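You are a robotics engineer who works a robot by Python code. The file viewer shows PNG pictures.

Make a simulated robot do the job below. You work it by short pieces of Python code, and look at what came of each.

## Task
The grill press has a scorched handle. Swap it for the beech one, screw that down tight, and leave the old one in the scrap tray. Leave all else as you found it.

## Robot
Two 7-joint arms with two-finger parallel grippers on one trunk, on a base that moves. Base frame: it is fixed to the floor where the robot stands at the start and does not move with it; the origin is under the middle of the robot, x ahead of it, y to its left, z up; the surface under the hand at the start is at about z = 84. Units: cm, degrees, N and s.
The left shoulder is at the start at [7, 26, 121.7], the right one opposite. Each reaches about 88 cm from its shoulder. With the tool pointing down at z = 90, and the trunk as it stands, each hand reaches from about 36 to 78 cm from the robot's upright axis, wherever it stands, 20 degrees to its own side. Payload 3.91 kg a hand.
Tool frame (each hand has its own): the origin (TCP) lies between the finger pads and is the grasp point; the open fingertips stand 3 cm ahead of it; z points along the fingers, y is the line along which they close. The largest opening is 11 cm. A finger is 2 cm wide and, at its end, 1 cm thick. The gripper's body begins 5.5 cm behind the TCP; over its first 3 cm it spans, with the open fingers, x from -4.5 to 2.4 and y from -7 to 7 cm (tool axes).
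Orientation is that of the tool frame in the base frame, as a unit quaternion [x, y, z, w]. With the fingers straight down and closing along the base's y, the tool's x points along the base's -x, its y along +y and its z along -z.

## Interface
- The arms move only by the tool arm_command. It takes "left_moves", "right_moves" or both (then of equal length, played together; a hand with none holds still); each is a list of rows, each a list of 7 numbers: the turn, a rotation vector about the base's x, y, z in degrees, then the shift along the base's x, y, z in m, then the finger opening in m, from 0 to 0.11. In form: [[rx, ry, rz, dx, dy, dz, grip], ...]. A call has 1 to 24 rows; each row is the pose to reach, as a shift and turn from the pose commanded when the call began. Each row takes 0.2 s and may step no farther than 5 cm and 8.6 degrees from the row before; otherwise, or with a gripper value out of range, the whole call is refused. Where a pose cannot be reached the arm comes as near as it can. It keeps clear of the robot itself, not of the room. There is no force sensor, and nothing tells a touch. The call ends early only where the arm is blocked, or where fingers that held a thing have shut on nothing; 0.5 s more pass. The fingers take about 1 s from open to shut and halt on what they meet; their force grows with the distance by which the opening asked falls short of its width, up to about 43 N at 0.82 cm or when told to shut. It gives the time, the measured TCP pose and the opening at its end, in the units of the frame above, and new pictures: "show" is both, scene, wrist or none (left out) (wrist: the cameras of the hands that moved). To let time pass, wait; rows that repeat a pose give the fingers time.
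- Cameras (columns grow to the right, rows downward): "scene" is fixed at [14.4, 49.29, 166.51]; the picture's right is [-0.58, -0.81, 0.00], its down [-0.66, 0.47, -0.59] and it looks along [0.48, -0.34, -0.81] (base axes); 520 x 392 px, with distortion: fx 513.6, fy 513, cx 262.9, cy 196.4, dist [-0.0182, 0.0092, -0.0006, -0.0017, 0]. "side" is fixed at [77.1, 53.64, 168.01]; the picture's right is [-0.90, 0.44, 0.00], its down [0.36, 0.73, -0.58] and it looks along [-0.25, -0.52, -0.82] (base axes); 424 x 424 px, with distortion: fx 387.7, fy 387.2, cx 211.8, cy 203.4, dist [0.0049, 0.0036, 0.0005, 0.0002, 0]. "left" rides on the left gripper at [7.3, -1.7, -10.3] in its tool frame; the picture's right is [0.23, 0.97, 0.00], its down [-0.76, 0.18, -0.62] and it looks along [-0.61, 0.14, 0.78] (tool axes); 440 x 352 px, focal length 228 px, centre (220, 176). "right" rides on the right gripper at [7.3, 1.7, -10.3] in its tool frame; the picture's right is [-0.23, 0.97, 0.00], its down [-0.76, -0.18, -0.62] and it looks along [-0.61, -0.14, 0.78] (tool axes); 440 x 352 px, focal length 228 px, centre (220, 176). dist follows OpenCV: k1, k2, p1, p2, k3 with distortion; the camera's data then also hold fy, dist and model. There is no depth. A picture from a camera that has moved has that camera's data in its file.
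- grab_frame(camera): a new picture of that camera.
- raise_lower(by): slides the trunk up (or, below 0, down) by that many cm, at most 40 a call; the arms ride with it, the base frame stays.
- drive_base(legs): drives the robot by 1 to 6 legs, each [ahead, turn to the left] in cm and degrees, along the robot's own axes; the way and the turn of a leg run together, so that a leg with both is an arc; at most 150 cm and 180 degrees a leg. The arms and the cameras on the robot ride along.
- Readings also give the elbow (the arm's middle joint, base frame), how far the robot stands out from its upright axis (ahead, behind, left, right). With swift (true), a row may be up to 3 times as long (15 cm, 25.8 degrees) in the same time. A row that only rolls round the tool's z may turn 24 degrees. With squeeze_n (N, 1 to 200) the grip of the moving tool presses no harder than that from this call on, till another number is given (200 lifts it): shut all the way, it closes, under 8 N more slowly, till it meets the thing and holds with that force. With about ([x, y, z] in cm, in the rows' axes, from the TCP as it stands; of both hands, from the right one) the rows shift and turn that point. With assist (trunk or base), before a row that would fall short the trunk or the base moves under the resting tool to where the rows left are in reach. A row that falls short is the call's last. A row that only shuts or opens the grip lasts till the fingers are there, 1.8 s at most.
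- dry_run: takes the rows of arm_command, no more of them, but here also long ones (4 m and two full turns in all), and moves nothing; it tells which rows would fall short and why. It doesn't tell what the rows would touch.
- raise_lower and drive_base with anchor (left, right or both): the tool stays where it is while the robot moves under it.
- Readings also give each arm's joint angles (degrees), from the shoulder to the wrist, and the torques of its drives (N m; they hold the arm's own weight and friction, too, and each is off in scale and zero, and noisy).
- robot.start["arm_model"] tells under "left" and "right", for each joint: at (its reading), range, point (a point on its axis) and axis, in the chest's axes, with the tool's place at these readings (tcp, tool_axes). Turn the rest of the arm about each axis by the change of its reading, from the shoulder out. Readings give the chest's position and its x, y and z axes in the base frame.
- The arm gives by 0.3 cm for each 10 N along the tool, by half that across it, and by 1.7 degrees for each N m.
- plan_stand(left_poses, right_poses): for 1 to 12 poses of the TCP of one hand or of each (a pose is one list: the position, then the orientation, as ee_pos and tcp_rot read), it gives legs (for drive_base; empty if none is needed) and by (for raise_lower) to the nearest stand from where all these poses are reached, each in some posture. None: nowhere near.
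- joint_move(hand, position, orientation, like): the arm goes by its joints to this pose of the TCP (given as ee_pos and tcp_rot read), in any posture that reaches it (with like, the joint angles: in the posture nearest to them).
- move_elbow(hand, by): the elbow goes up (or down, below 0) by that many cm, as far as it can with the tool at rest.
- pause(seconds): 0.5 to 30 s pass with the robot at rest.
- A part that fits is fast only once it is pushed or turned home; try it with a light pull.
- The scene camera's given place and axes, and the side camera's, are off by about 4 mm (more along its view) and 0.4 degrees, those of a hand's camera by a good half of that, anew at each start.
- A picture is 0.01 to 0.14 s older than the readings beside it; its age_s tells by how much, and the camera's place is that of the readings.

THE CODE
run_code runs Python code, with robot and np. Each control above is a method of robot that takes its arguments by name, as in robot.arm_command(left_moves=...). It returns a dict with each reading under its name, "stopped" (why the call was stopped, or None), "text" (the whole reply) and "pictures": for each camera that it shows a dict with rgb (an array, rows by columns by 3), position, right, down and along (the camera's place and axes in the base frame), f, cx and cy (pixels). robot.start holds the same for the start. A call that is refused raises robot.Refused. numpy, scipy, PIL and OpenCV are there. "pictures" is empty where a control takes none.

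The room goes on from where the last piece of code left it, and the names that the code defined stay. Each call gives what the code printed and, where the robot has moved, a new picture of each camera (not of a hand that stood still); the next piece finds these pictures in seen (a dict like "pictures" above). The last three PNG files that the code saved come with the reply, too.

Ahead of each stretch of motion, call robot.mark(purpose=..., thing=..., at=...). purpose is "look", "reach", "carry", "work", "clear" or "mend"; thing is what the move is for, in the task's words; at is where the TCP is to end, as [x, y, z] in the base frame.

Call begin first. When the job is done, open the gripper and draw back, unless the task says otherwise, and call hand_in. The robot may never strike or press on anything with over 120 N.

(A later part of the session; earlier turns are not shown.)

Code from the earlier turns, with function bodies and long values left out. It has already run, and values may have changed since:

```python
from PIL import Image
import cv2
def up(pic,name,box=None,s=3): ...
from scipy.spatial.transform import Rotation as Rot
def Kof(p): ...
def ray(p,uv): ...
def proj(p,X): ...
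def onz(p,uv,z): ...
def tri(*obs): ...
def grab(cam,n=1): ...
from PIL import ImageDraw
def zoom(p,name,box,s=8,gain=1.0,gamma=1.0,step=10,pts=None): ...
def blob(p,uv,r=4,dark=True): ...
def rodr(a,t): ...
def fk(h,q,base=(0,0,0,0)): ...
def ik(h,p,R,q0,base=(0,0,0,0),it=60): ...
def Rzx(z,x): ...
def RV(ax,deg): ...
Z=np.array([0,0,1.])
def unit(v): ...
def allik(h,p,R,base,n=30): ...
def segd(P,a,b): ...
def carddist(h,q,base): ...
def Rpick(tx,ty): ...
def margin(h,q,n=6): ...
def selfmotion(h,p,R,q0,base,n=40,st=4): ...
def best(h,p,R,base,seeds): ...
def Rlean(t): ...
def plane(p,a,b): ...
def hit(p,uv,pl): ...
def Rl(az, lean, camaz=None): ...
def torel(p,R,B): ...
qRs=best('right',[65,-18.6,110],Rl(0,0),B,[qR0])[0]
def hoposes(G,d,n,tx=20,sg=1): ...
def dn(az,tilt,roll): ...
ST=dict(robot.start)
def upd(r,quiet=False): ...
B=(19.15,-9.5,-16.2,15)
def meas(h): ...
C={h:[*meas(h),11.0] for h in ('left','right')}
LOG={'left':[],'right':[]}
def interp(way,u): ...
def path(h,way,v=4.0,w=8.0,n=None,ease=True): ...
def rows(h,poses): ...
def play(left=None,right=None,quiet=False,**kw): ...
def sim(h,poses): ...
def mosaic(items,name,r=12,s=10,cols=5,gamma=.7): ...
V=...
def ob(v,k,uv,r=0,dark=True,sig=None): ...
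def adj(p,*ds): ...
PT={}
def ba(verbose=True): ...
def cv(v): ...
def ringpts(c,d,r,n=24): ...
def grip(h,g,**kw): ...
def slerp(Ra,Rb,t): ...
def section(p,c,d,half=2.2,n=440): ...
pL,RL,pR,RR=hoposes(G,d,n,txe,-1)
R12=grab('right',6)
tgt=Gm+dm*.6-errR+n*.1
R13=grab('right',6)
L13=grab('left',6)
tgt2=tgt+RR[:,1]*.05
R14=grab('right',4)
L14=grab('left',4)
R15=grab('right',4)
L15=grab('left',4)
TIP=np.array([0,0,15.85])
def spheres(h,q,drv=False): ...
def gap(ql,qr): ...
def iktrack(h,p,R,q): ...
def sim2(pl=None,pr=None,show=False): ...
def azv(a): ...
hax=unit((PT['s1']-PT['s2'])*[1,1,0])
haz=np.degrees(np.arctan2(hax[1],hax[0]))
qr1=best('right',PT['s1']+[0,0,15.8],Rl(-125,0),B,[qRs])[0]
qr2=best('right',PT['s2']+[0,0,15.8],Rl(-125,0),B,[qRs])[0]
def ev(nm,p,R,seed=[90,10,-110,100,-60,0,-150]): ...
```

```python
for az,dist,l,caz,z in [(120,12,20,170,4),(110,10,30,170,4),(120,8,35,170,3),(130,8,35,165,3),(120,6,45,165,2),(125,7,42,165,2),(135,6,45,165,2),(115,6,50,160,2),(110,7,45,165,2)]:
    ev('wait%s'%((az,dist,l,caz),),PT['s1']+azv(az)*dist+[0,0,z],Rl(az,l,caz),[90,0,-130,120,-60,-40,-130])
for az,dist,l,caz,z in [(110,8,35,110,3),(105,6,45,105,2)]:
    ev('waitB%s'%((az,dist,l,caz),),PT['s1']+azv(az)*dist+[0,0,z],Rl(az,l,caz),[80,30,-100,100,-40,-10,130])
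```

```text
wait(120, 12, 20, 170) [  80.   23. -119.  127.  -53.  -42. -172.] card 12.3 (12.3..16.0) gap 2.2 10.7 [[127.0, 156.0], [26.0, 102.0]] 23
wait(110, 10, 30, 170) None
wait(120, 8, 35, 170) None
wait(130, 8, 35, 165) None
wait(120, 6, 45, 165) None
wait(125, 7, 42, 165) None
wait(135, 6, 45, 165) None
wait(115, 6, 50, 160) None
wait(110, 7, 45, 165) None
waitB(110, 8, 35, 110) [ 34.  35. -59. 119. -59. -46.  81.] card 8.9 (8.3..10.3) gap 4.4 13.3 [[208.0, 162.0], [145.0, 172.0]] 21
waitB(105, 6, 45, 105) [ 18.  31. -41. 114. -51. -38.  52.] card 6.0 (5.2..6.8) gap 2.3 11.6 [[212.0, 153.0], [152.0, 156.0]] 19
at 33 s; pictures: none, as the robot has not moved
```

```python
for az,dist,l,caz,z in [(135,10,28,175,3),(135,8,35,180,3),(140,7,40,170,2),(140,6,45,170,2),(145,8,35,165,3),(145,6,45,160,2),(135,12,20,170,4),(140,10,30,165,3),(130,10,32,185,3)]:
    ev('wait%s'%((az,dist,l,caz),),PT['s1']+azv(az)*dist+[0,0,z],Rl(az,l,caz),[86,-10,-135,124,-70,-50,-120])
for nm,p,R in [('c1',PT['c1']+[0,0,4],Rl(190,12,190)),('c2',PT['c2']+[0,0,4],Rl(190,12,190)),('c2',PT['c2']+[0,0,4],Rl(215,15,215)),('c1',PT['c1']+[0,0,4],Rl(215,15,215))]: ev(nm,p,R)
```

```text
wait(135, 10, 28, 175) [  75.   14. -118.  126.  -65.  -58. -154.] card 12.1 (8.3..19.4) gap 0.3 6.8 [[156.0, 158.0], [54.0, 95.0]] 22
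wait(135, 8, 35, 180) [  62.   22. -103.  124.  -62.  -67. -169.] card 8.4 (7.6..18.2) gap 1.3 8.8 [[173.0, 142.0], [71.0, 59.0]] 20
wait(140, 7, 40, 170) [  73.   12. -124.  121.  -51.  -72. -169.] card 11.3 (10.6..19.3) gap 1.1 7.1 [[187.0, 153.0], [76.0, 87.0]] 20
wait(140, 6, 45, 170) [  81.    3. -141.  120.  -31.  -76. -169.] card 15.4 (14.9..18.9) gap 0.8 7.6 [[196.0, 146.0], [83.0, 74.0]] 19
wait(145, 8, 35, 165) [  83.   -6. -135.  123.  -70.  -62. -134.] card 20.2 (15.9..23.0) gap -0.7 4.4 [[191.0, 157.0], [82.0, 111.0]] 21
wait(145, 6, 45, 160) [  80.  -13. -143.  117.  -80.  -71. -123.] card 21.3 (19.6..22.1) gap -1.6 4.0 [[204.0, 150.0], [85.0, 104.0]] 19
wait(135, 12, 20, 170) [  80.   11. -121.  128.  -67.  -47. -150.] card 15.1 (11.2..20.4) gap 0.3 6.3 [[147.0, 173.0], [47.0, 127.0]] 24
wait(140, 10, 30, 165) [  81.    3. -129.  126.  -66.  -60. -147.] card 16.5 (10.9..21.6) gap 0.4 5.4 [[175.0, 167.0], [74.0, 124.0]] 23
wait(130, 10, 32, 185) [  56.   28.  -94.  126.  -65.  -63. -169.] card 7.8 (7.5..16.0) gap 3.2 11.3 [[149.0, 138.0], [54.0, 48.0]] 22
c1 [  80.   23. -123.  110.  -62.  -32. -158.] card 7.8 (5.5..10.6) gap 0.7 10.2 [[-387.0, -35.0], [-7144.0, -3131.0]] 17
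c2 [  80.   22. -128.  117.  -62.  -36. -151.] card 8.7 (7.0..10.1) gap 2.2 10.9 [[-306.0, 68.0], [-1813.0, -505.0]] 21
c2 [  82.   15. -131.  114.  -67.  -32. -118.] card 10.4 (7.9..10.8) gap -0.8 7.7 [[-1388.0, -701.0], [992.0, 765.0]] 17
c1 [  83.   15. -129.  107.  -64.  -27. -126.] card 10.3 (7.3..12.8) gap -2.2 6.8 [[-2362.0, -1866.0], [723.0, 682.0]] 14
at 33 s; pictures: none, as the robot has not moved
```

```python
for az,dist,l,caz,z in [(125,15,18,178,7),(120,15,15,175,6),(115,15,12,175,6),(115,16,5,165,5),(110,15,8,170,5)]:
    ev('wait%s'%((az,dist,l,caz),),PT['s1']+azv(az)*dist+[0,0,z],Rl(az,l,caz),[86,10,-125,124,-60,-40,-150])
print(fk('right',qr1,B)[2][3])
pW=PT['s1']+azv(115)*16+[0,0,6];RW=Rl(115,8,168)
pL0,RL0=C['left'][:2]
print(np.degrees(Rot.from_matrix(RW@RL0.T).as_rotvec()),RL0[:,0])
```

```text
wait(125, 15, 18, 178) [  96.   10. -138.  136.  -42.  -44. -147.] card 17.3 (12.6..17.3) gap 4.1 10.7 [[118.0, 141.0], [26.0, 83.0]] 27
wait(120, 15, 15, 175) [  94.   16. -135.  132.  -43.  -38. -157.] card 16.1 (11.1..16.1) gap 3.7 11.4 [[103.0, 149.0], [3.0, 93.0]] 26
wait(115, 15, 12, 175) [  79.   27. -109.  130.  -69.  -32. -161.] card 12.6 (10.9..15.3) gap 3.6 11.5 [[88.0, 144.0], [-21.0, 87.0]] 26
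wait(115, 16, 5, 165) [  84.   22. -118.  127.  -65.  -26. -168.] card 13.6 (11.2..14.9) gap 1.9 9.9 [[77.0, 186.0], [-38.0, 153.0]] 26
wait(110, 15, 8, 170) [  84.   25. -117.  125.  -62.  -27. -169.] card 12.7 (10.1..14.6) gap 2.6 11.0 [[72.0, 157.0], [-50.0, 108.0]] 25
[ 55.998 -39.235 142.691]
[38.3   22.577 92.303] [ 0.227  0.678 -0.699]
at 33 s; pictures: none, as the robot has not moved
```

```python
sd=[85,20,-115,95,-55,5,60]
for az,dist,l,caz,z in [(60,14,18,60,6),(50,12,22,50,5),(40,10,30,40,4),(50,9,32,50,3),(35,8,35,35,3),(45,7,40,45,2.5),(70,12,22,70,5)]:
    ev('wait%s'%((az,dist,l,caz),),PT['s1']+azv(az)*dist+[0,0,z],Rl(az,l,caz),sd)
for k in ('s1','s2'):
    for az in (30,68,100): ev(k+' %d'%az,PT[k]+[0,0,3.3],Rl(az,15),sd)
for k in ('c1','c2'):
    for az in (-60,-30,0,30): ev(k+' %d'%az,PT[k]+[0,0,3.8],Rl(az,15),[85,20,-125,95,-55,5,0])
```

```text
wait(60, 14, 18, 60) [  87.   31. -115.   97.  -50.    5.   51.] card 11.6 (7.8..13.1) gap 4.8 14.6 [[198.0, 192.0], [199.0, 223.0]] 28
wait(50, 12, 22, 50) [  83.   26. -112.   87.  -52.   13.   38.] card 12.5 (7.9..15.1) gap 4.3 13.7 [[201.0, 183.0], [213.0, 215.0]] 26
wait(40, 10, 30, 40) [  82.   21. -113.   75.  -50.   26.   25.] card 13.1 (8.2..16.0) gap 5.3 13.9 [[205.0, 169.0], [230.0, 198.0]] 23
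wait(50, 9, 32, 50) [  78.   26. -110.   83.  -46.   19.   35.] card 9.9 (4.1..13.1) gap 5.5 14.4 [[206.0, 171.0], [219.0, 198.0]] 22
wait(35, 8, 35, 35) [  80.   16. -115.   69.  -50.   34.   19.] card 13.1 (8.6..16.0) gap 4.3 13.2 [[208.0, 162.0], [241.0, 190.0]] 21
wait(45, 7, 40, 45) [  76.   23. -110.   76.  -44.   29.   28.] card 9.5 (3.7..13.0) gap 3.3 13.0 [[210.0, 157.0], [231.0, 181.0]] 20
wait(70, 12, 22, 70) [  82.   34. -112.  103.  -46.   -2.   62.] card 8.9 (4.7..10.7) gap 4.6 14.3 [[201.0, 183.0], [190.0, 212.0]] 26
s1 30 [  85.    7. -118.   87.  -52.    9.   37.] card 18.7 (11.0..23.3) gap -5.6 0.2 [[223.0, 127.0], [267.0, 201.0]] 15
s1 68 [  81.   13. -112.   95.  -52.   -7.   74.] card 15.8 (7.3..21.8) gap -5.5 1.2 [[223.0, 127.0], [201.0, 201.0]] 15
s1 100 [  83.   11. -116.  101.  -50.  -17.  111.] card 16.6 (7.0..22.1) gap -5.6 0.4 [[223.0, 127.0], [146.0, 184.0]] 15
s2 30 [  78.   -5. -106.   73.  -63.    5.   35.] card 21.1 (16.2..30.6) gap -6.7 -5.7 [[96.0, -86.0], [223.0, 127.0]] 12
s2 68 [  76.   -0. -103.   83.  -61.   -9.   75.] card 18.2 (11.9..30.1) gap -7.5 -5.5 [[298.0, -124.0], [223.0, 127.0]] 11
s2 100 [  75.   -1. -103.   88.  -62.  -20.  111.] card 18.0 (11.5..30.6) gap -7.2 -5.5 [[408.0, -10.0], [223.0, 127.0]] 13
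c1 -60 [  83.   15. -127.   93.  -64.   -0.  -55.] card 10.6 (7.3..12.9) gap -1.9 7.7 [[1773.0, -502.0], [-2520.0, 1162.0]] 14
c1 -30 [  82.   20. -125.   92.  -61.    4.  -32.] card 8.9 (5.3..11.0) gap 0.9 10.7 [[690.0, 159.0], [938.0, 182.0]] 19
c1 0 [  79.   26. -118.   93.  -59.    4.   -8.] card 6.4 (3.0..8.9) gap 4.4 14.3 [[462.0, 246.0], [505.0, 274.0]] 23
c1 30 [  78.   32. -116.   97.  -54.   -0.   19.] card 4.1 (0.8..6.4) gap 7.5 17.4 [[341.0, 271.0], [345.0, 291.0]] 26
c2 -60 [  82.   18. -127.  102.  -65.   -5.  -50.] card 9.2 (6.4..11.5) gap -1.7 8.1 [[-2445.0, 2026.0], [-768.0, 669.0]] 14
c2 -30 [  82.   22. -125.  101.  -61.   -1.  -27.] card 7.3 (4.4..9.4) gap 1.3 11.2 [[1006.0, 43.0], [1382.0, 87.0]] 19
c2 0 [  78.   29. -119.  102.  -59.   -2.   -3.] card 4.6 (2.5..7.1) gap 4.9 14.8 [[554.0, 229.0], [580.0, 265.0]] 23
c2 30 [  77.   35. -117.  105.  -53.   -6.   22.] card 2.9 (2.3..4.7) gap 8.1 18.0 [[390.0, 269.0], [382.0, 291.0]] 27
at 33 s; pictures: none, as the robot has not moved
```

```python
pW=PT['s1']+azv(35)*8.5+[0,0,3];RW=Rl(35,34,35)
RS=Rl(-115,0);pS=PT['s1']+[0,0,15.85+2.5]
pl=path('left',[(pL0-RL0[:,2]*6.5,RL0,5,1.7),([74,-14,119],slerp(RL0,RW,.5),5,3),(pW,RW,5,2.6)])
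pr=path('right',[([59,-30,114],slerp(C['right'][1],RS,.6),0),(pS,RS,0)],w=8.2)
pr=[tuple(C['right'])]*5+pr
print(len(pl),len(pr));sim2(pl,pr,True)
print(np.array([p+R@TIP for p,R,g in pr]).round()[::2])
```

```text
19 19
19 rows; err 0.01 marginL 29 marginR 13 card 13.2 gap -2.8 [  80.   16. -115.   69.  -50.   34.   19.] [ 104.   -7. -111.   92.  -67.   13.  108.]
[-2.8 -1.5  0.1  1.7  3.   5.   7.5 10.3 13.  12.4 12.1 12.1 12.5 11.4
  9.8  8.2  6.7  5.5  5. ]
every row is in reach
[[ 66. -15. 107.]
 [ 66. -15. 107.]
 [ 66. -15. 107.]
 [ 66. -17. 106.]
 [ 66. -19. 104.]
 [ 66. -22. 102.]
 [ 64. -25. 100.]
 [ 65. -24.  97.]
 [ 65. -21.  95.]
 [ 65. -19.  94.]]
at 33 s; pictures: scene, side
```

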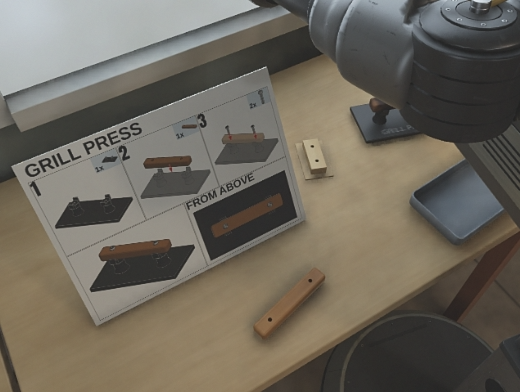

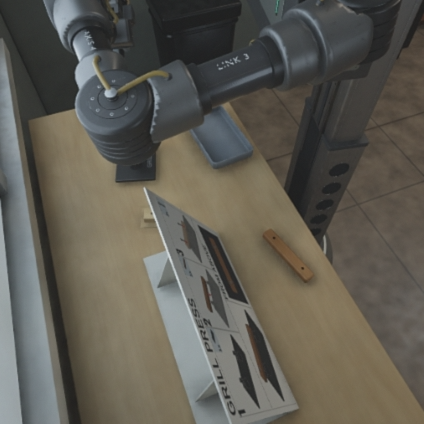

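```python
robot.mark(purpose='clear',thing='screwdriver',at=pW.tolist())
grip('left',5)
assert ST['right_grip_width']>2.6
robot.mark(purpose='carry',thing='screwdriver',at=pS.tolist())
pl=[(p,R,5) for p,R,g in pl]
play(left=pl,right=pr)
def snap(name,cams=('left','right'),n=6):
    for c in cams: V[c[0].upper()+name]=(grab(c,n),c);CM[c[0].upper()+name]=(C[c][0].copy(),C[c][1].copy(),*meas(c))
CM={}
snap('16')
zoom(V['R16'][0],'a.png',(180,40,260,120),14,gamma=1,pts=proj(cv('R16'),[PT['s1'],meas('right')[0]+meas('right')[1]@TIP]))
zoom(V['L16'][0],'b.png',(170,130,260,220),12,gamma=.8,pts=proj(cv('L16'),[PT['s1'],PT['s2'],meas('right')[0]+meas('right')[1]@TIP]))
```

```text
t 34.2 left cmd [ 61.66 -26.7  117.47] err [0.11 0.02 0.09] [-0.01 -0.26  0.15] g 5.02 q [81.3, 19.9, -76.1, 106.1, -59.6, 6.8, 81.7] tq [21.71, 1.19, 8.93, 2.4, 1.11, 0.16, 0.14] chest z 136.63
["left joints allow a turn about the tool's z of: [260.0, -90.0]"]
t 38.6 left cmd [ 71.95 -14.23  94.46] err [0.34 0.07 0.02] [ 0.07  0.04 -0.09] g 5.02 q [77.0, 16.4, -107.0, 64.5, -59.3, 30.7, 12.4] tq [24.42, 1.4, 7.13, 1.72, -0.02, 0.46, 0.13] chest z 136.64
t 38.6 right cmd [ 64.99 -19.11 109.81] err [-0.04 -0.09 -0.  ] [ 0.06 -0.1   0.25] g 2.91 q [101.6, -5.9, -107.7, 91.2, -70.8, 11.2, 105.8] tq [22.08, 2.94, 8.39, -1.55, 0.0, -0.23, -0.29] chest z 136.64
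["left joints allow a turn about the tool's z of: [210.0, -170.0]", "right joints allow a turn about the tool's z of: [70.0, -250.0]"]
at 39 s; pictures: scene, right, left, side, a.png, b.png
```

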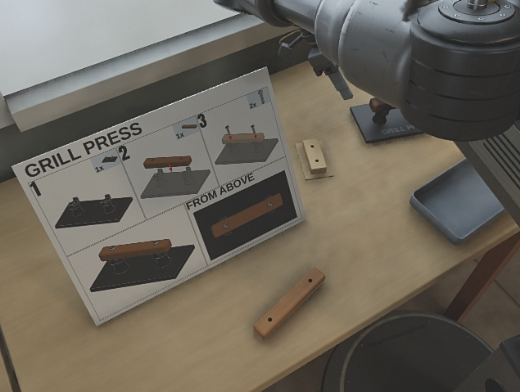

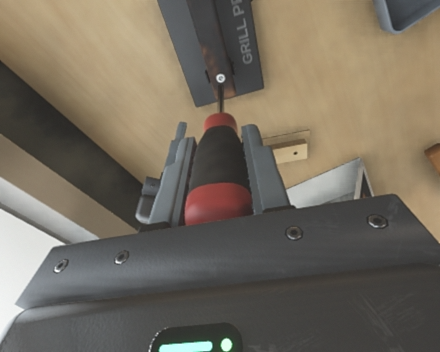

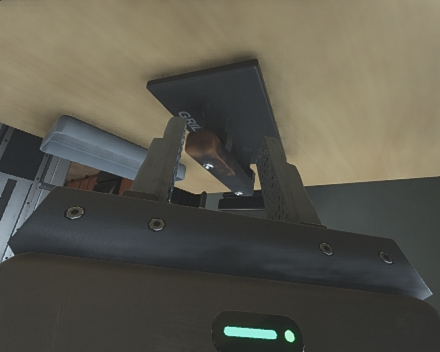

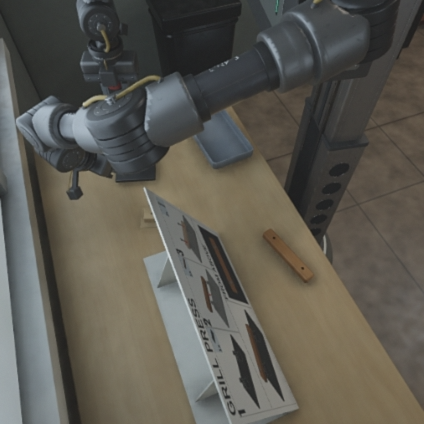

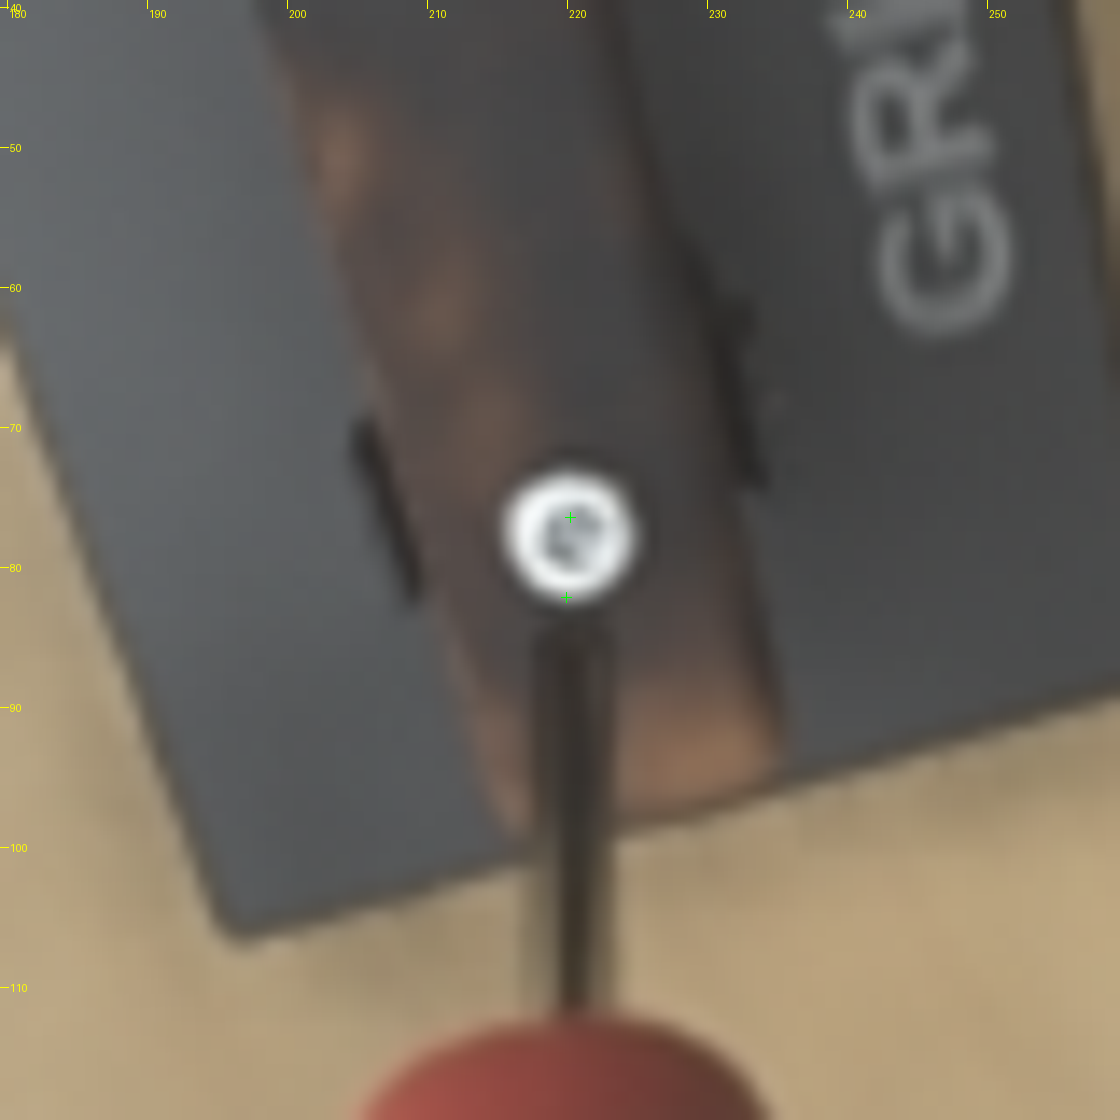

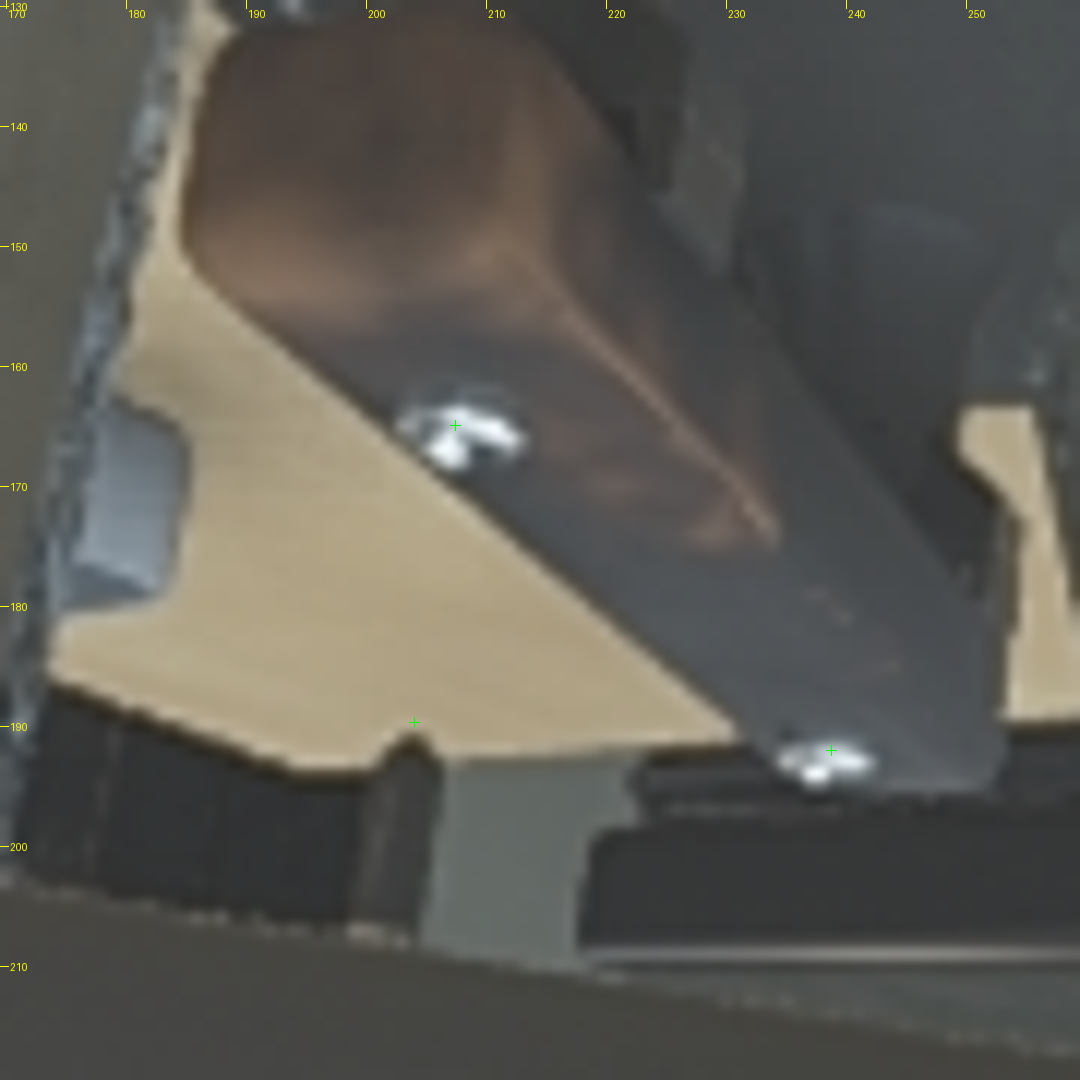

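```python
TIPPX=np.array([220.3,83.0])
print(ob('R16','s1',(220.15,77.5),0,0,.2),ob('L16','s1',(207.8,165.7),0,0,.3),ob('L16','s2',(238.3,192.9),0,0,.4))
ob('R16','t16',TIPPX,0,0,.4);ob('L16','t16',(203.7,190.2),0,0,.3)
ob('R16','fl',(195.3,107.3));ob('R16','c2',(297,153),4)
V['R12']=(R12,'right');V['R13']=(R13,'right')
ob('R12','c1',(268.3,34.4),4);ob('R12','c2',(270.3,52),4);ob('R12','s1',(308.4,10.2),0,0,.4);ob('R12','cf',(243.3,24));ob('R13','c1',(278.4,41),4);ob('R13','c2',(280,61.3),4);ob('R13','cf',(248.5,28.5))
ba()
pr_,Rr_=meas('right');print(PT['t16']-PT['s1'],Rr_.T@(PT['t16']-pr_))
Rh=grab('right',24)
def topview(p,c,half=1.0,n=400,gamma=1.):
    g=np.linspace(-half,half,n);A,Bm=np.meshgrid(-g,-g)
    uv=proj(p,np.stack([c[0]+Bm.ravel(),c[1]+A.ravel(),np.full(n*n,c[2])],1)).reshape(n,n,2).astype(np.float32)
    return ((cv2.remap(p['rgb'],uv[...,0],uv[...,1],cv2.INTER_LANCZOS4)/255.)**gamma*255).astype(np.uint8)
q_=cv('R16');q_['rgb']=Rh['rgb']
Image.fromarray(topview(q_,PT['s1'],.8,600,2.0)).save('a.png')
print(Rh['rgb'][72:84,215:227].mean(2).round().astype(int))
zoom(grab('left',24),'b.png',(190,155,225,212),18,gamma=.5)
```

```text
(220.15, 77.5) (207.8, 165.7) (238.3, 192.9)
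scene [ 0.24 -0.07  0.25  0.05  0.25  0.06] [0.26 0.25 0.27 0.15 0.15 0.15]
side [ 0.1   0.13 -0.53 -0.16  0.04 -0.01] [0.25 0.25 0.21 0.14 0.14 0.15]
left [-0.11  0.05 -0.32 -0.15  0.11 -0.04] [0.09 0.11 0.11 0.13 0.13 0.11]
right [-0.02 -0.09 -0.08  0.01  0.11  0.08] [0.1  0.11 0.14 0.12 0.12 0.11]
b1 [67.84 -1.34 86.25] [0.06 0.06 0.12]
b2 [64.21  0.36 86.25] [0.06 0.06 0.12]
c1 [66.78 -1.56 86.21] [0.05 0.07 0.12]
c2 [63.17  0.11 86.23] [0.05 0.06 0.12]
cf [73.27  8.41 84.26] [0.07 0.09 0.13]
ct [ 69.02   8.82 110.59] [0.18 0.24 0.29]
dh [82.75 13.3  87.22] [0.1  0.14 0.16]
dt [86.14 -5.36 84.59] [0.15 0.16 0.24]
fl [ 71.78 -16.61  85.32] [0.1  0.09 0.18]
fr [ 64.34 -34.93  85.29] [0.12 0.1  0.2 ]
h1 [42.78 18.33 86.28] [0.08 0.08 0.17]
h2 [41.07 28.19 86.25] [0.09 0.09 0.18]
nk [73.06 -4.88 85.3 ] [0.08 0.09 0.19]
nl [ 61.83 -12.53  85.24] [0.12 0.12 0.21]
nr [ 54.45 -30.96  85.2 ] [0.1  0.09 0.19]
s1 [ 65.01 -19.11  91.61] [0.05 0.06 0.1 ]
s2 [ 61.28 -28.38  91.59] [0.06 0.07 0.12]
t16 [ 64.93 -19.16  94.08] [0.06 0.06 0.11]
cost 13.729170957231467
[-0.077 -0.05   2.469] [-0.004  0.053 15.735]
[[ 81  79  76  70  64  60  59  61  62  64  65  65]
 [ 81  77  71  71  88 100  90  78  64  63  63  64]
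 [ 79  79 101 141 178 193 180 158 116  79  62  62]
 [ 78 109 179 226 237 231 227 225 187 114  64  60]
 [ 86 152 228 241 204 182 163 197 218 149  76  60]
 [ 90 169 238 222 155 163 152 160 203 176  99  60]
 [ 85 164 234 204 149 164 176 186 215 191 108  62]
 [ 75 141 220 206 143 136 181 211 229 179  95  62]
 [ 70  99 179 232 209 174 185 216 212 138  72  63]
 [ 71  72 120 197 233 236 228 203 149  85  63  67]
 [ 73  70  74 105 139 163 152 120  81  66  67  69]
 [ 74  72  69  65  65  75  70  63  65  70  70  69]]
at 39 s; pictures: a.png, b.png
```

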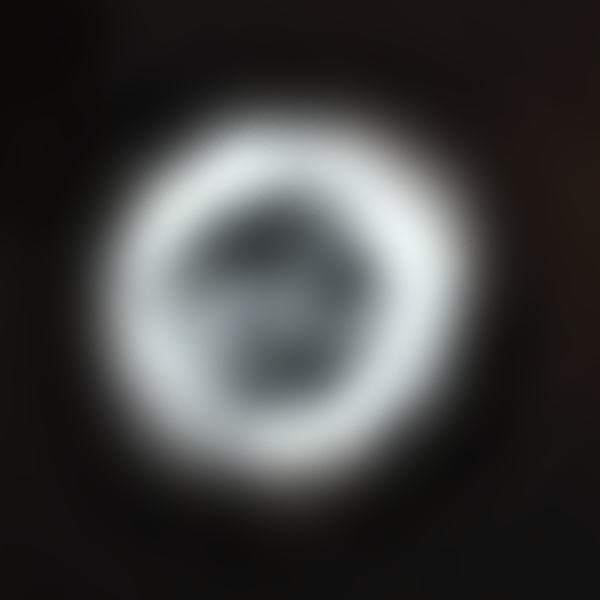

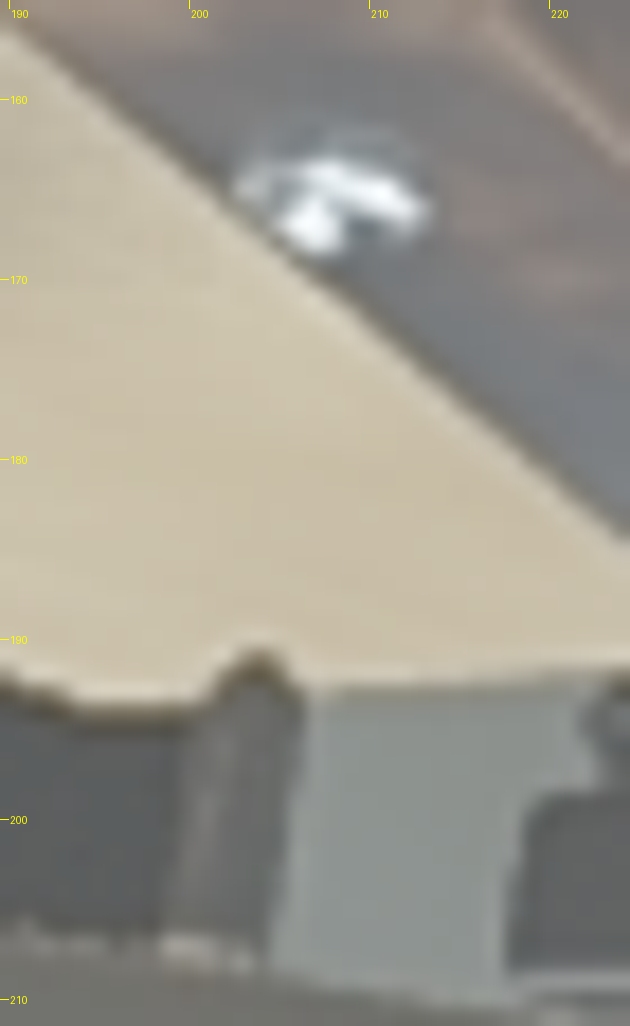

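```python
def rows(h,poses):
    p0,R0,_=C[h];out=[];prev=np.zeros(3)
    for p,R,g in poses:
        v=np.degrees(Rot.from_matrix(R@R0.T).as_rotvec());m=np.linalg.norm(v)
        if m>1e-6:
            alt=v*(m-360)/m
            if np.linalg.norm(alt-prev)<np.linalg.norm(v-prev): v=alt
        prev=v;out.append([float(x) for x in (*v,*((p-p0)/100),g/100)])
    return out
TIP=np.array([0,0.03,15.75])
def views(tag,k='s1',fn='a.png',n=6):
    snap(tag,n=n);u,v=proj(cv('L'+tag),PT[k]).round().astype(int)
    a=zoom(V['R'+tag][0],'/tmp/z.png',(195,58,245,108),12)
    b=zoom(V['L'+tag][0],'/tmp/z.png',(u-25,v-15,u+25,v+35),12,gamma=.6)
    M=Image.new('RGB',(1200,600));M.paste(a,(0,0));M.paste(b,(600,0));M.save(fn)
xy1=C['right'][0][:2]+[.07,.05];ztop=C['right'][0][2]-2.33;print(xy1,ztop)
robot.mark(purpose='work',thing='screw',at=[*xy1,ztop-.45])
play(right=path('right',[([*xy1,ztop+.4],Rl(-165,0),0),([*xy1,ztop-.45],Rl(-165,0),0,.35)]))
views('17')
```

```text
[ 65.061 -19.06 ] 107.48340525041773
t 40.9 right cmd [ 65.06 -19.06 107.03] err [-0.   -0.17  0.21] [-0.26  0.2   0.06] g 2.91 q [99.1, -6.7, -109.5, 89.6, -69.8, 9.3, 155.2] tq [19.97, 2.02, 7.33, -1.75, 0.33, -0.32, -0.15] chest z 136.55
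["right joints allow a turn about the tool's z of: [20.0, -240.0]"]
at 41 s; pictures: scene, right, side, z.png, a.png
```

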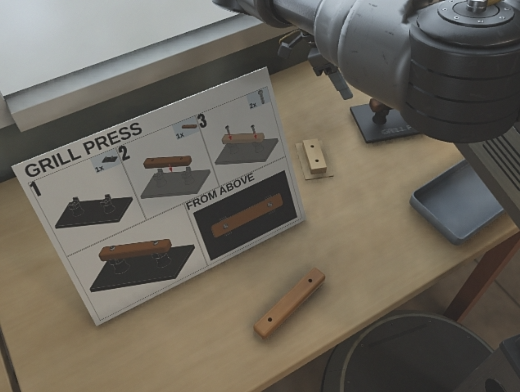

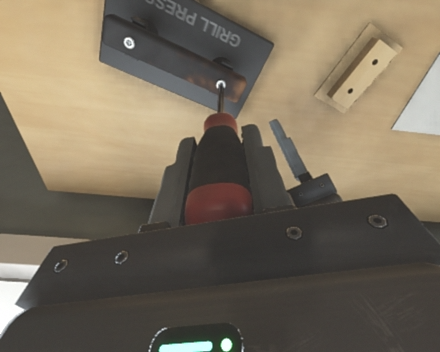

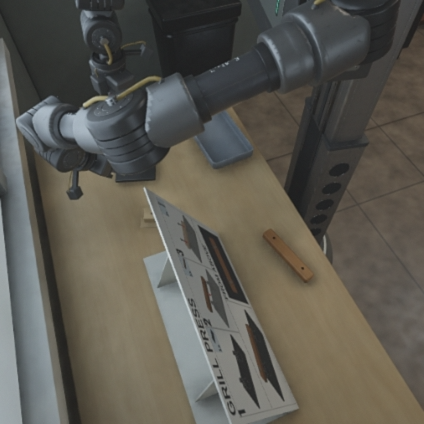

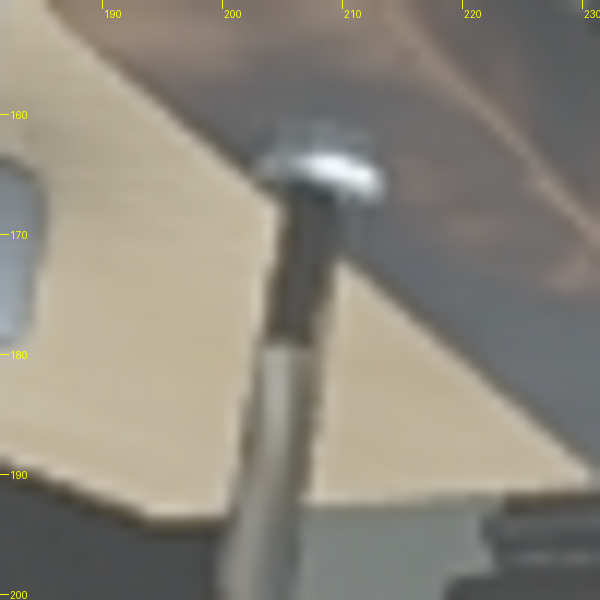

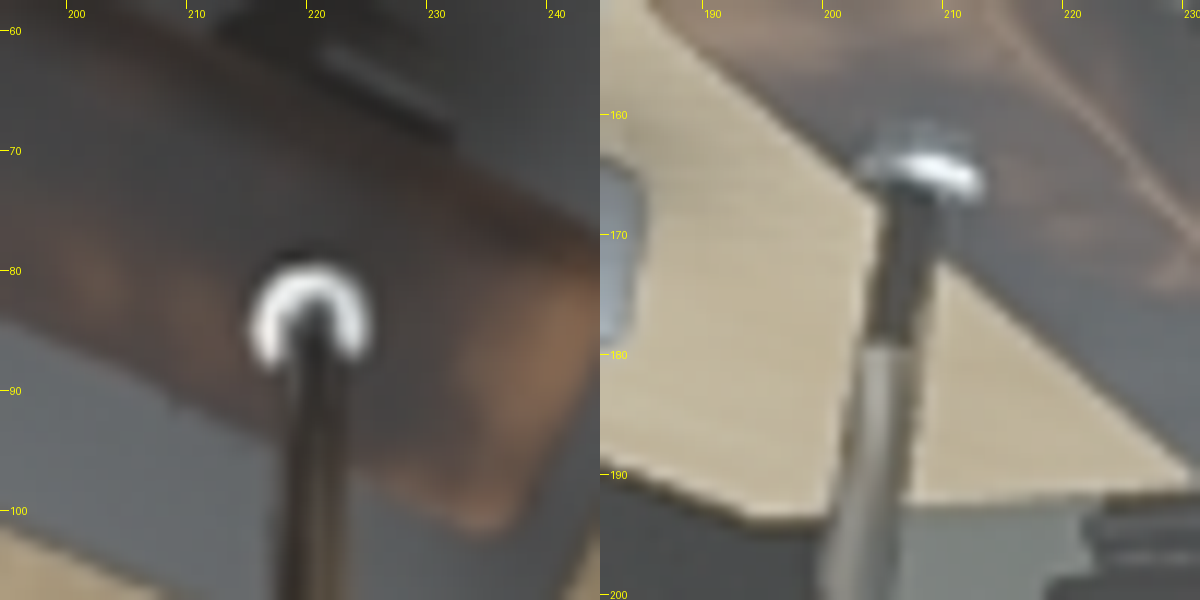

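```python
def zoom(p,name,box,s=8,gain=1.0,gamma=1.0,step=10,pts=None):
    a=p['rgb'] if isinstance(p,dict) else p
    box=tuple(int(b) for b in box)
    a=(np.clip((a/255.*gain),0,1)**gamma*255).astype(np.uint8)
    im=Image.fromarray(a).crop(box); im=im.resize((int(im.width*s),int(im.height*s)),Image.BICUBIC)
    d=ImageDraw.Draw(im)
    for x in range(-(-box[0]//step)*step,box[2],step):
        X=(x-box[0]+.5)*s; d.line([(X,0),(X,8)],fill=(255,255,0)); d.text((X+2,8),str(x),fill=(255,255,0))
    for y in range(-(-box[1]//step)*step,box[3],step):
        Y=(y-box[1]+.5)*s; d.line([(0,Y),(8,Y)],fill=(255,255,0)); d.text((10,Y-5),str(y),fill=(255,255,0))
    if pts is not None:
        for q in np.atleast_2d(pts):
            X=(q[0]-box[0]+.5)*s;Y=(q[1]-box[1]+.5)*s
            d.line([(X-5,Y),(X+5,Y)],fill=(0,255,0));d.line([(X,Y-5),(X,Y+5)],fill=(0,255,0))
    if name: im.save(name)
    return im
def tile(ims,fn,cols=None):
    cols=cols or len(ims);w=max(i.width for i in ims);h=max(i.height for i in ims);M=Image.new('RGB',(w*cols,h*(-(-len(ims)//cols))))
    for i,im in enumerate(ims): M.paste(im,(i%cols*w,i//cols*h))
    M.save(fn)
def views(tag,k='s1',fn='a.png',n=6):
    snap(tag,n=n);u,v=proj(cv('L'+tag),PT[k]).round().astype(int);u=u//5*5;v=v//5*5
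    tile([zoom(V['R'+tag][0],None,(195,58,245,108),12),zoom(V['L'+tag][0],None,(u-25,v-12,u+25,v+38),12,gamma=.6)],fn)
def roll(deg,step=22.5,first=()):
    p,R,g=C['right'];a=list(first);a0=a[-1] if a else 0;n=int(np.ceil((abs(deg)-a0)/step-1e-9));a+=list(np.linspace(a0,abs(deg),n+1)[1:])
    return [(p,RV(Z,np.sign(deg)*x)@R,g) for x in a]
play(right=[(np.r_[xy1,ztop-.6],RV(Z,a)@C['right'][1],0) for a in (1,8,16,24,32,40,48)])
views('18')
zoom(np.hstack([V['L17'][0]['rgb'][50:200,135:295],V['L18'][0]['rgb'][50:200,135:295]]),'b.png',(0,0,320,150),4,gamma=.6)
```

```text
t 42.8 right cmd [ 65.06 -19.06 106.88] err [ 0.01 -0.12  0.35] [-0.32  0.08 -0.23] g 2.91 q [102.9, -8.3, -115.5, 90.8, -62.8, 12.5, 110.1] tq [18.0, 0.85, 6.13, -1.36, 0.59, -0.33, -0.12] chest z 136.58
["right joints allow a turn about the tool's z of: [70.0, -190.0]"]
at 43 s; pictures: scene, right, side, a.png, b.png
```

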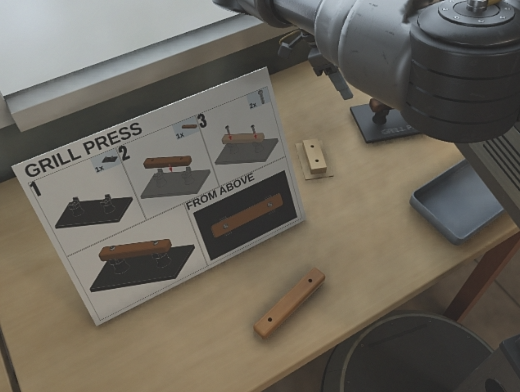

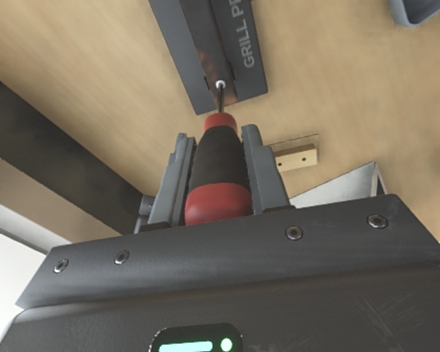

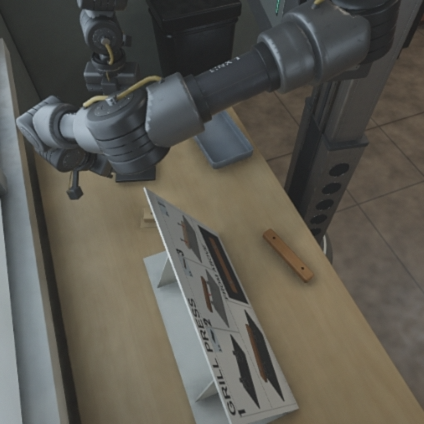

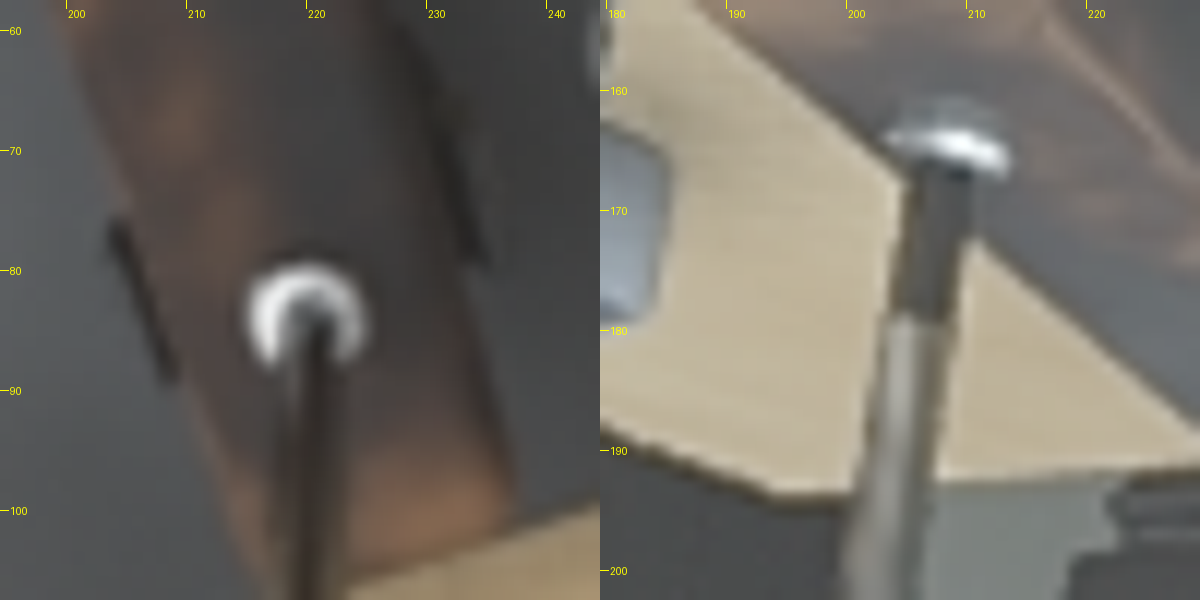

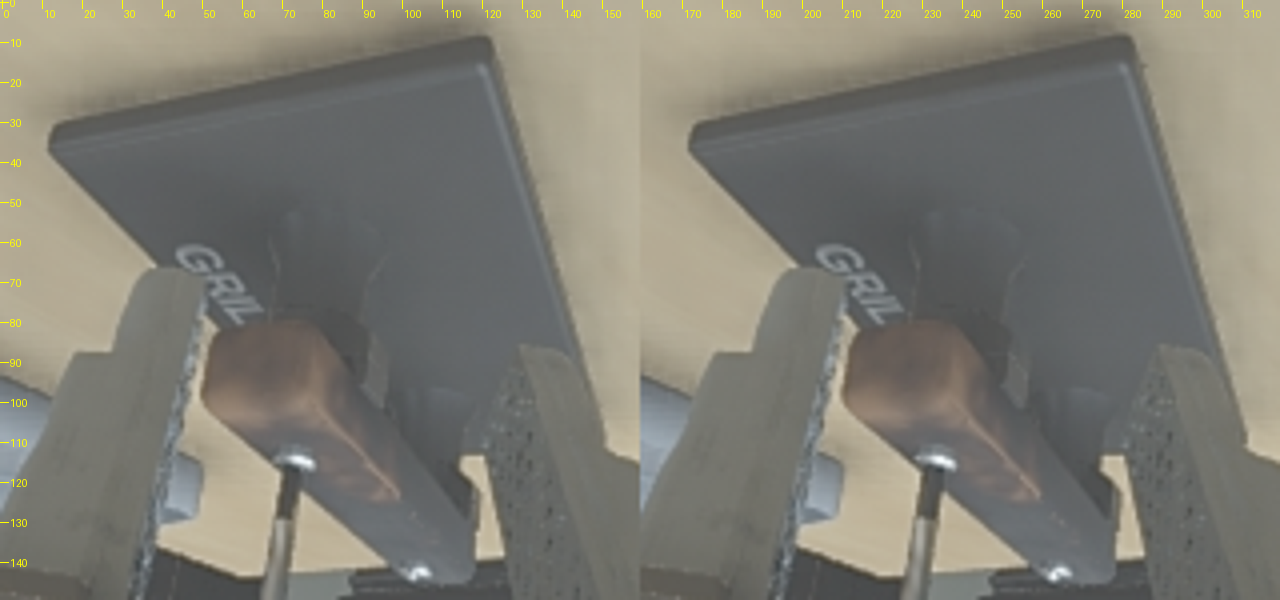

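```python
print(robot.dry_run(right_moves=rows('right',roll(245)))['text'])
print([round(gap(ST['left_joint angles'],np.r_[ST['right_joint angles'][:6],a]),1) for a in range(-170,171,20)])
```

```text
every row is in reach
[np.float64(5.2), np.float64(5.2), np.float64(5.2), np.float64(5.2), np.float64(5.2), np.float64(5.2), np.float64(4.5), np.float64(4.8), np.float64(5.2), np.float64(5.2), np.float64(5.2), np.float64(5.2), np.float64(5.2), np.float64(5.2), np.float64(5.2), np.float64(5.2), np.float64(5.2), np.float64(5.2)]
at 43 s; pictures: scene, side
```

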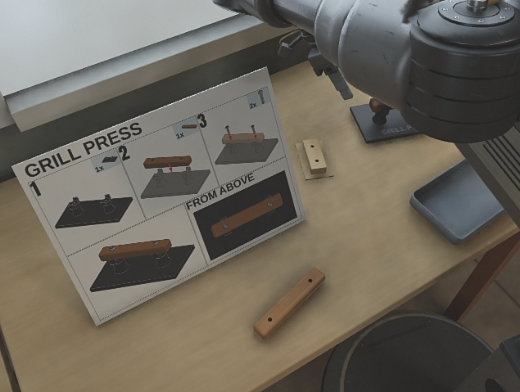

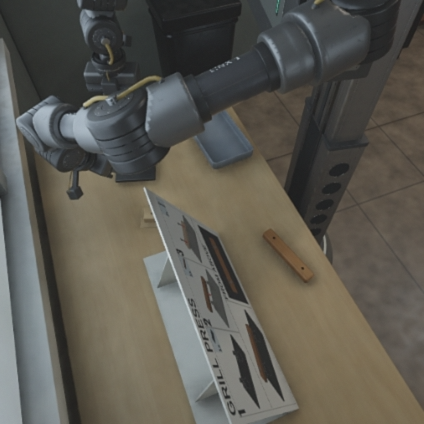

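```python
play(right=roll(245,18,(8,)))
views('19')
```

```text
t 46.4 right cmd [ 65.06 -19.06 106.88] err [-0.01 -0.16  0.32] [-0.31  0.15  0.05] g 2.91 q [107.2, -10.3, -122.4, 92.1, -54.3, 15.9, -131.7] tq [16.48, 1.66, 5.07, -1.87, 0.36, -0.33, -0.18] chest z 136.7
["right joints allow a turn about the tool's z of: [310.0, -50.0]"]
at 46 s; pictures: scene, right, side, a.png
```

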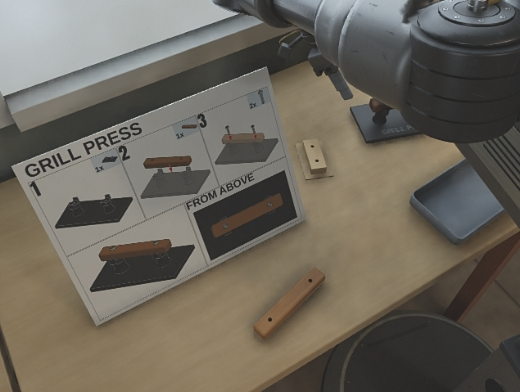

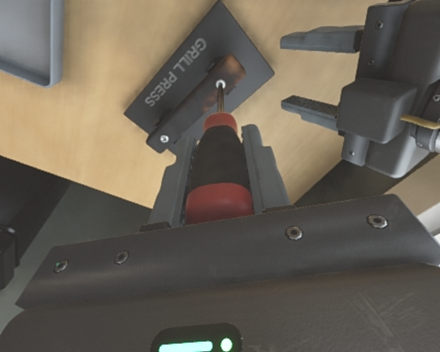

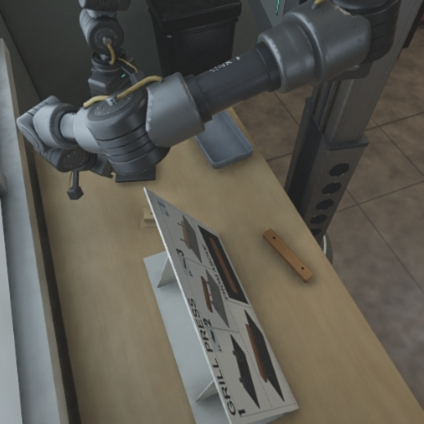

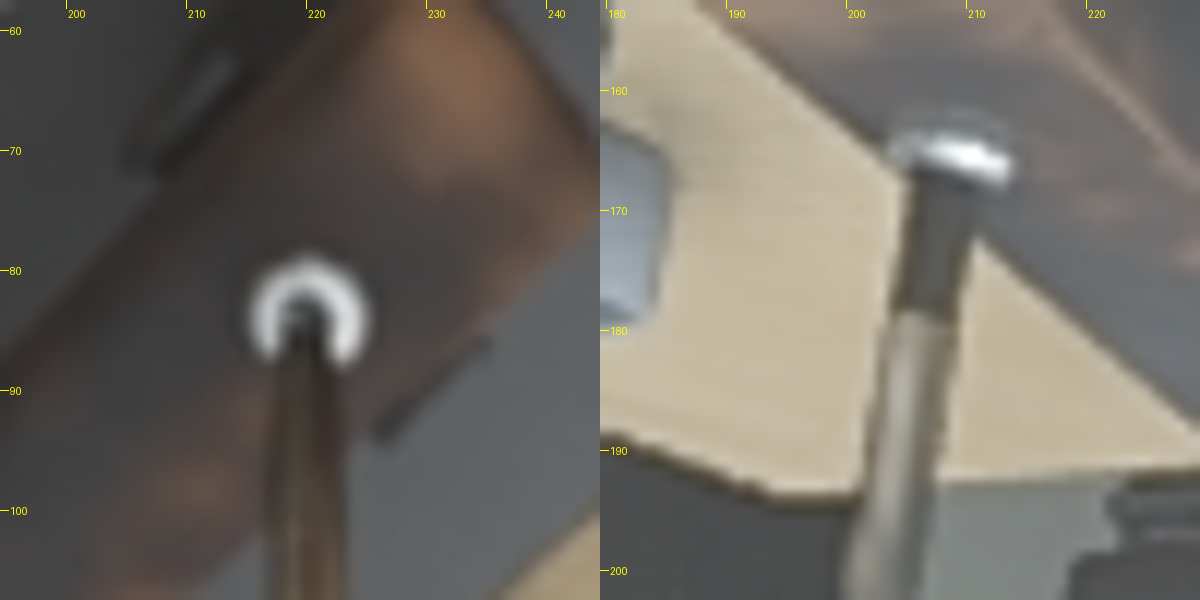

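```python
def headpx(p,uv,up=6,dn=6,w=8):
    u,v=int(round(uv[0])),int(round(uv[1]));a=p['rgb'][v-up:v+dn+1,u-w:u+w+1].astype(float)
    g=a[...,2]*((a[...,2]-a[...,0])>-8);g=np.clip(g-110,0,None);yy,xx=np.mgrid[v-up:v+dn+1,u-w:u+w+1]
    return np.array([(g*xx).sum(),(g*yy).sum()])/g.sum(),round(g.sum())
for t in ('16','17','18','19'): print(t,headpx(V['L'+t][0],(208,166)))
def stroke(sg,dz,back=274,fwd=274,lift=1.0,xy=None,step=22.5):
    p,R,g=C['right'];R2=RV(Z,-sg*back)@R;p2=p+[0,0,dz]
    if xy is not None: p2=np.r_[xy,p2[2]]
    up_=p+[0,0,lift];n=int(np.ceil(back/23.5))
    ps=[(p+[0,0,lift*.7],R,g),(up_,R,g)]+[(up_,RV(Z,-sg*back*(i+1)/n)@R,g) for i in range(n)]+[(p2+[0,0,lift*.7],R2,g),(p2+[0,0,lift*.3],R2,g),(p2,R2,g)]
    play(right=ps,quiet=True)
    play(right=roll(sg*fwd,step,(10,)))
_play=play
def play(left=None,right=None,quiet=False,**kw):
    d={h:ps for h,ps in (('left',left),('right',right)) if ps}
    n=max(len(v) for v in d.values())
    for h in d: d[h]=d[h]+[d[h][-1]]*(n-len(d[h]))
    k=int(np.ceil(n/24));m=int(np.ceil(n/k))
    for i in range(0,n,m):
        r=robot.arm_command(**{h+'_moves':rows(h,d[h][i:i+m]) for h in d},**kw);upd(r,True)
        if r['stopped']: print('STOPPED',r['text']);raise RuntimeError('stopped')
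        for h in d: C[h]=list(d[h][i:i+m][-1])
    for h in C:
        p,R=meas(h);LOG[h].append((ST['time'],C[h][0],C[h][1],p,R,ST[h+'_joint angles'],ST[h+'_joint torques'],ST['chest position']))
        if not quiet and h in d: print('t %.1f'%ST['time'],h,'cmd',C[h][0].round(2),'err',(p-C[h][0]).round(2),np.degrees(Rot.from_matrix(R@C[h][1].T).as_rotvec()).round(2),'g',ST[h+'_grip_width'],'q',ST[h+'_joint angles'],'tq',ST[h+'_joint torques'])
    extra=[l for l in r['text'].split('\n') if l.split(':')[0] not in robot.start and 'joints allow' not in l]
    if extra: print(extra)
    return r
stroke(1,.06)
views('20');print(headpx(V['L20'][0],(208,166)))
```

```text
16 (array([208.4  , 165.736]), 2105)
17 (array([209.957, 164.746]), 1171)
18 (array([210.051, 164.749]), 1257)
19 (array([210.411, 165.579]), 1338)
t 53.1 right cmd [ 65.06 -19.06 106.94] err [-0.   -0.18  0.34] [-0.21  0.1  -0.21] g 2.91 q [108.3, -10.8, -123.9, 92.6, -52.1, 16.5, -130.5] tq [18.63, 2.34, 4.95, -1.75, -0.01, -0.01, -0.23]
(array([209.887, 166.529]), 1191)
at 53 s; pictures: scene, side, a.png
```

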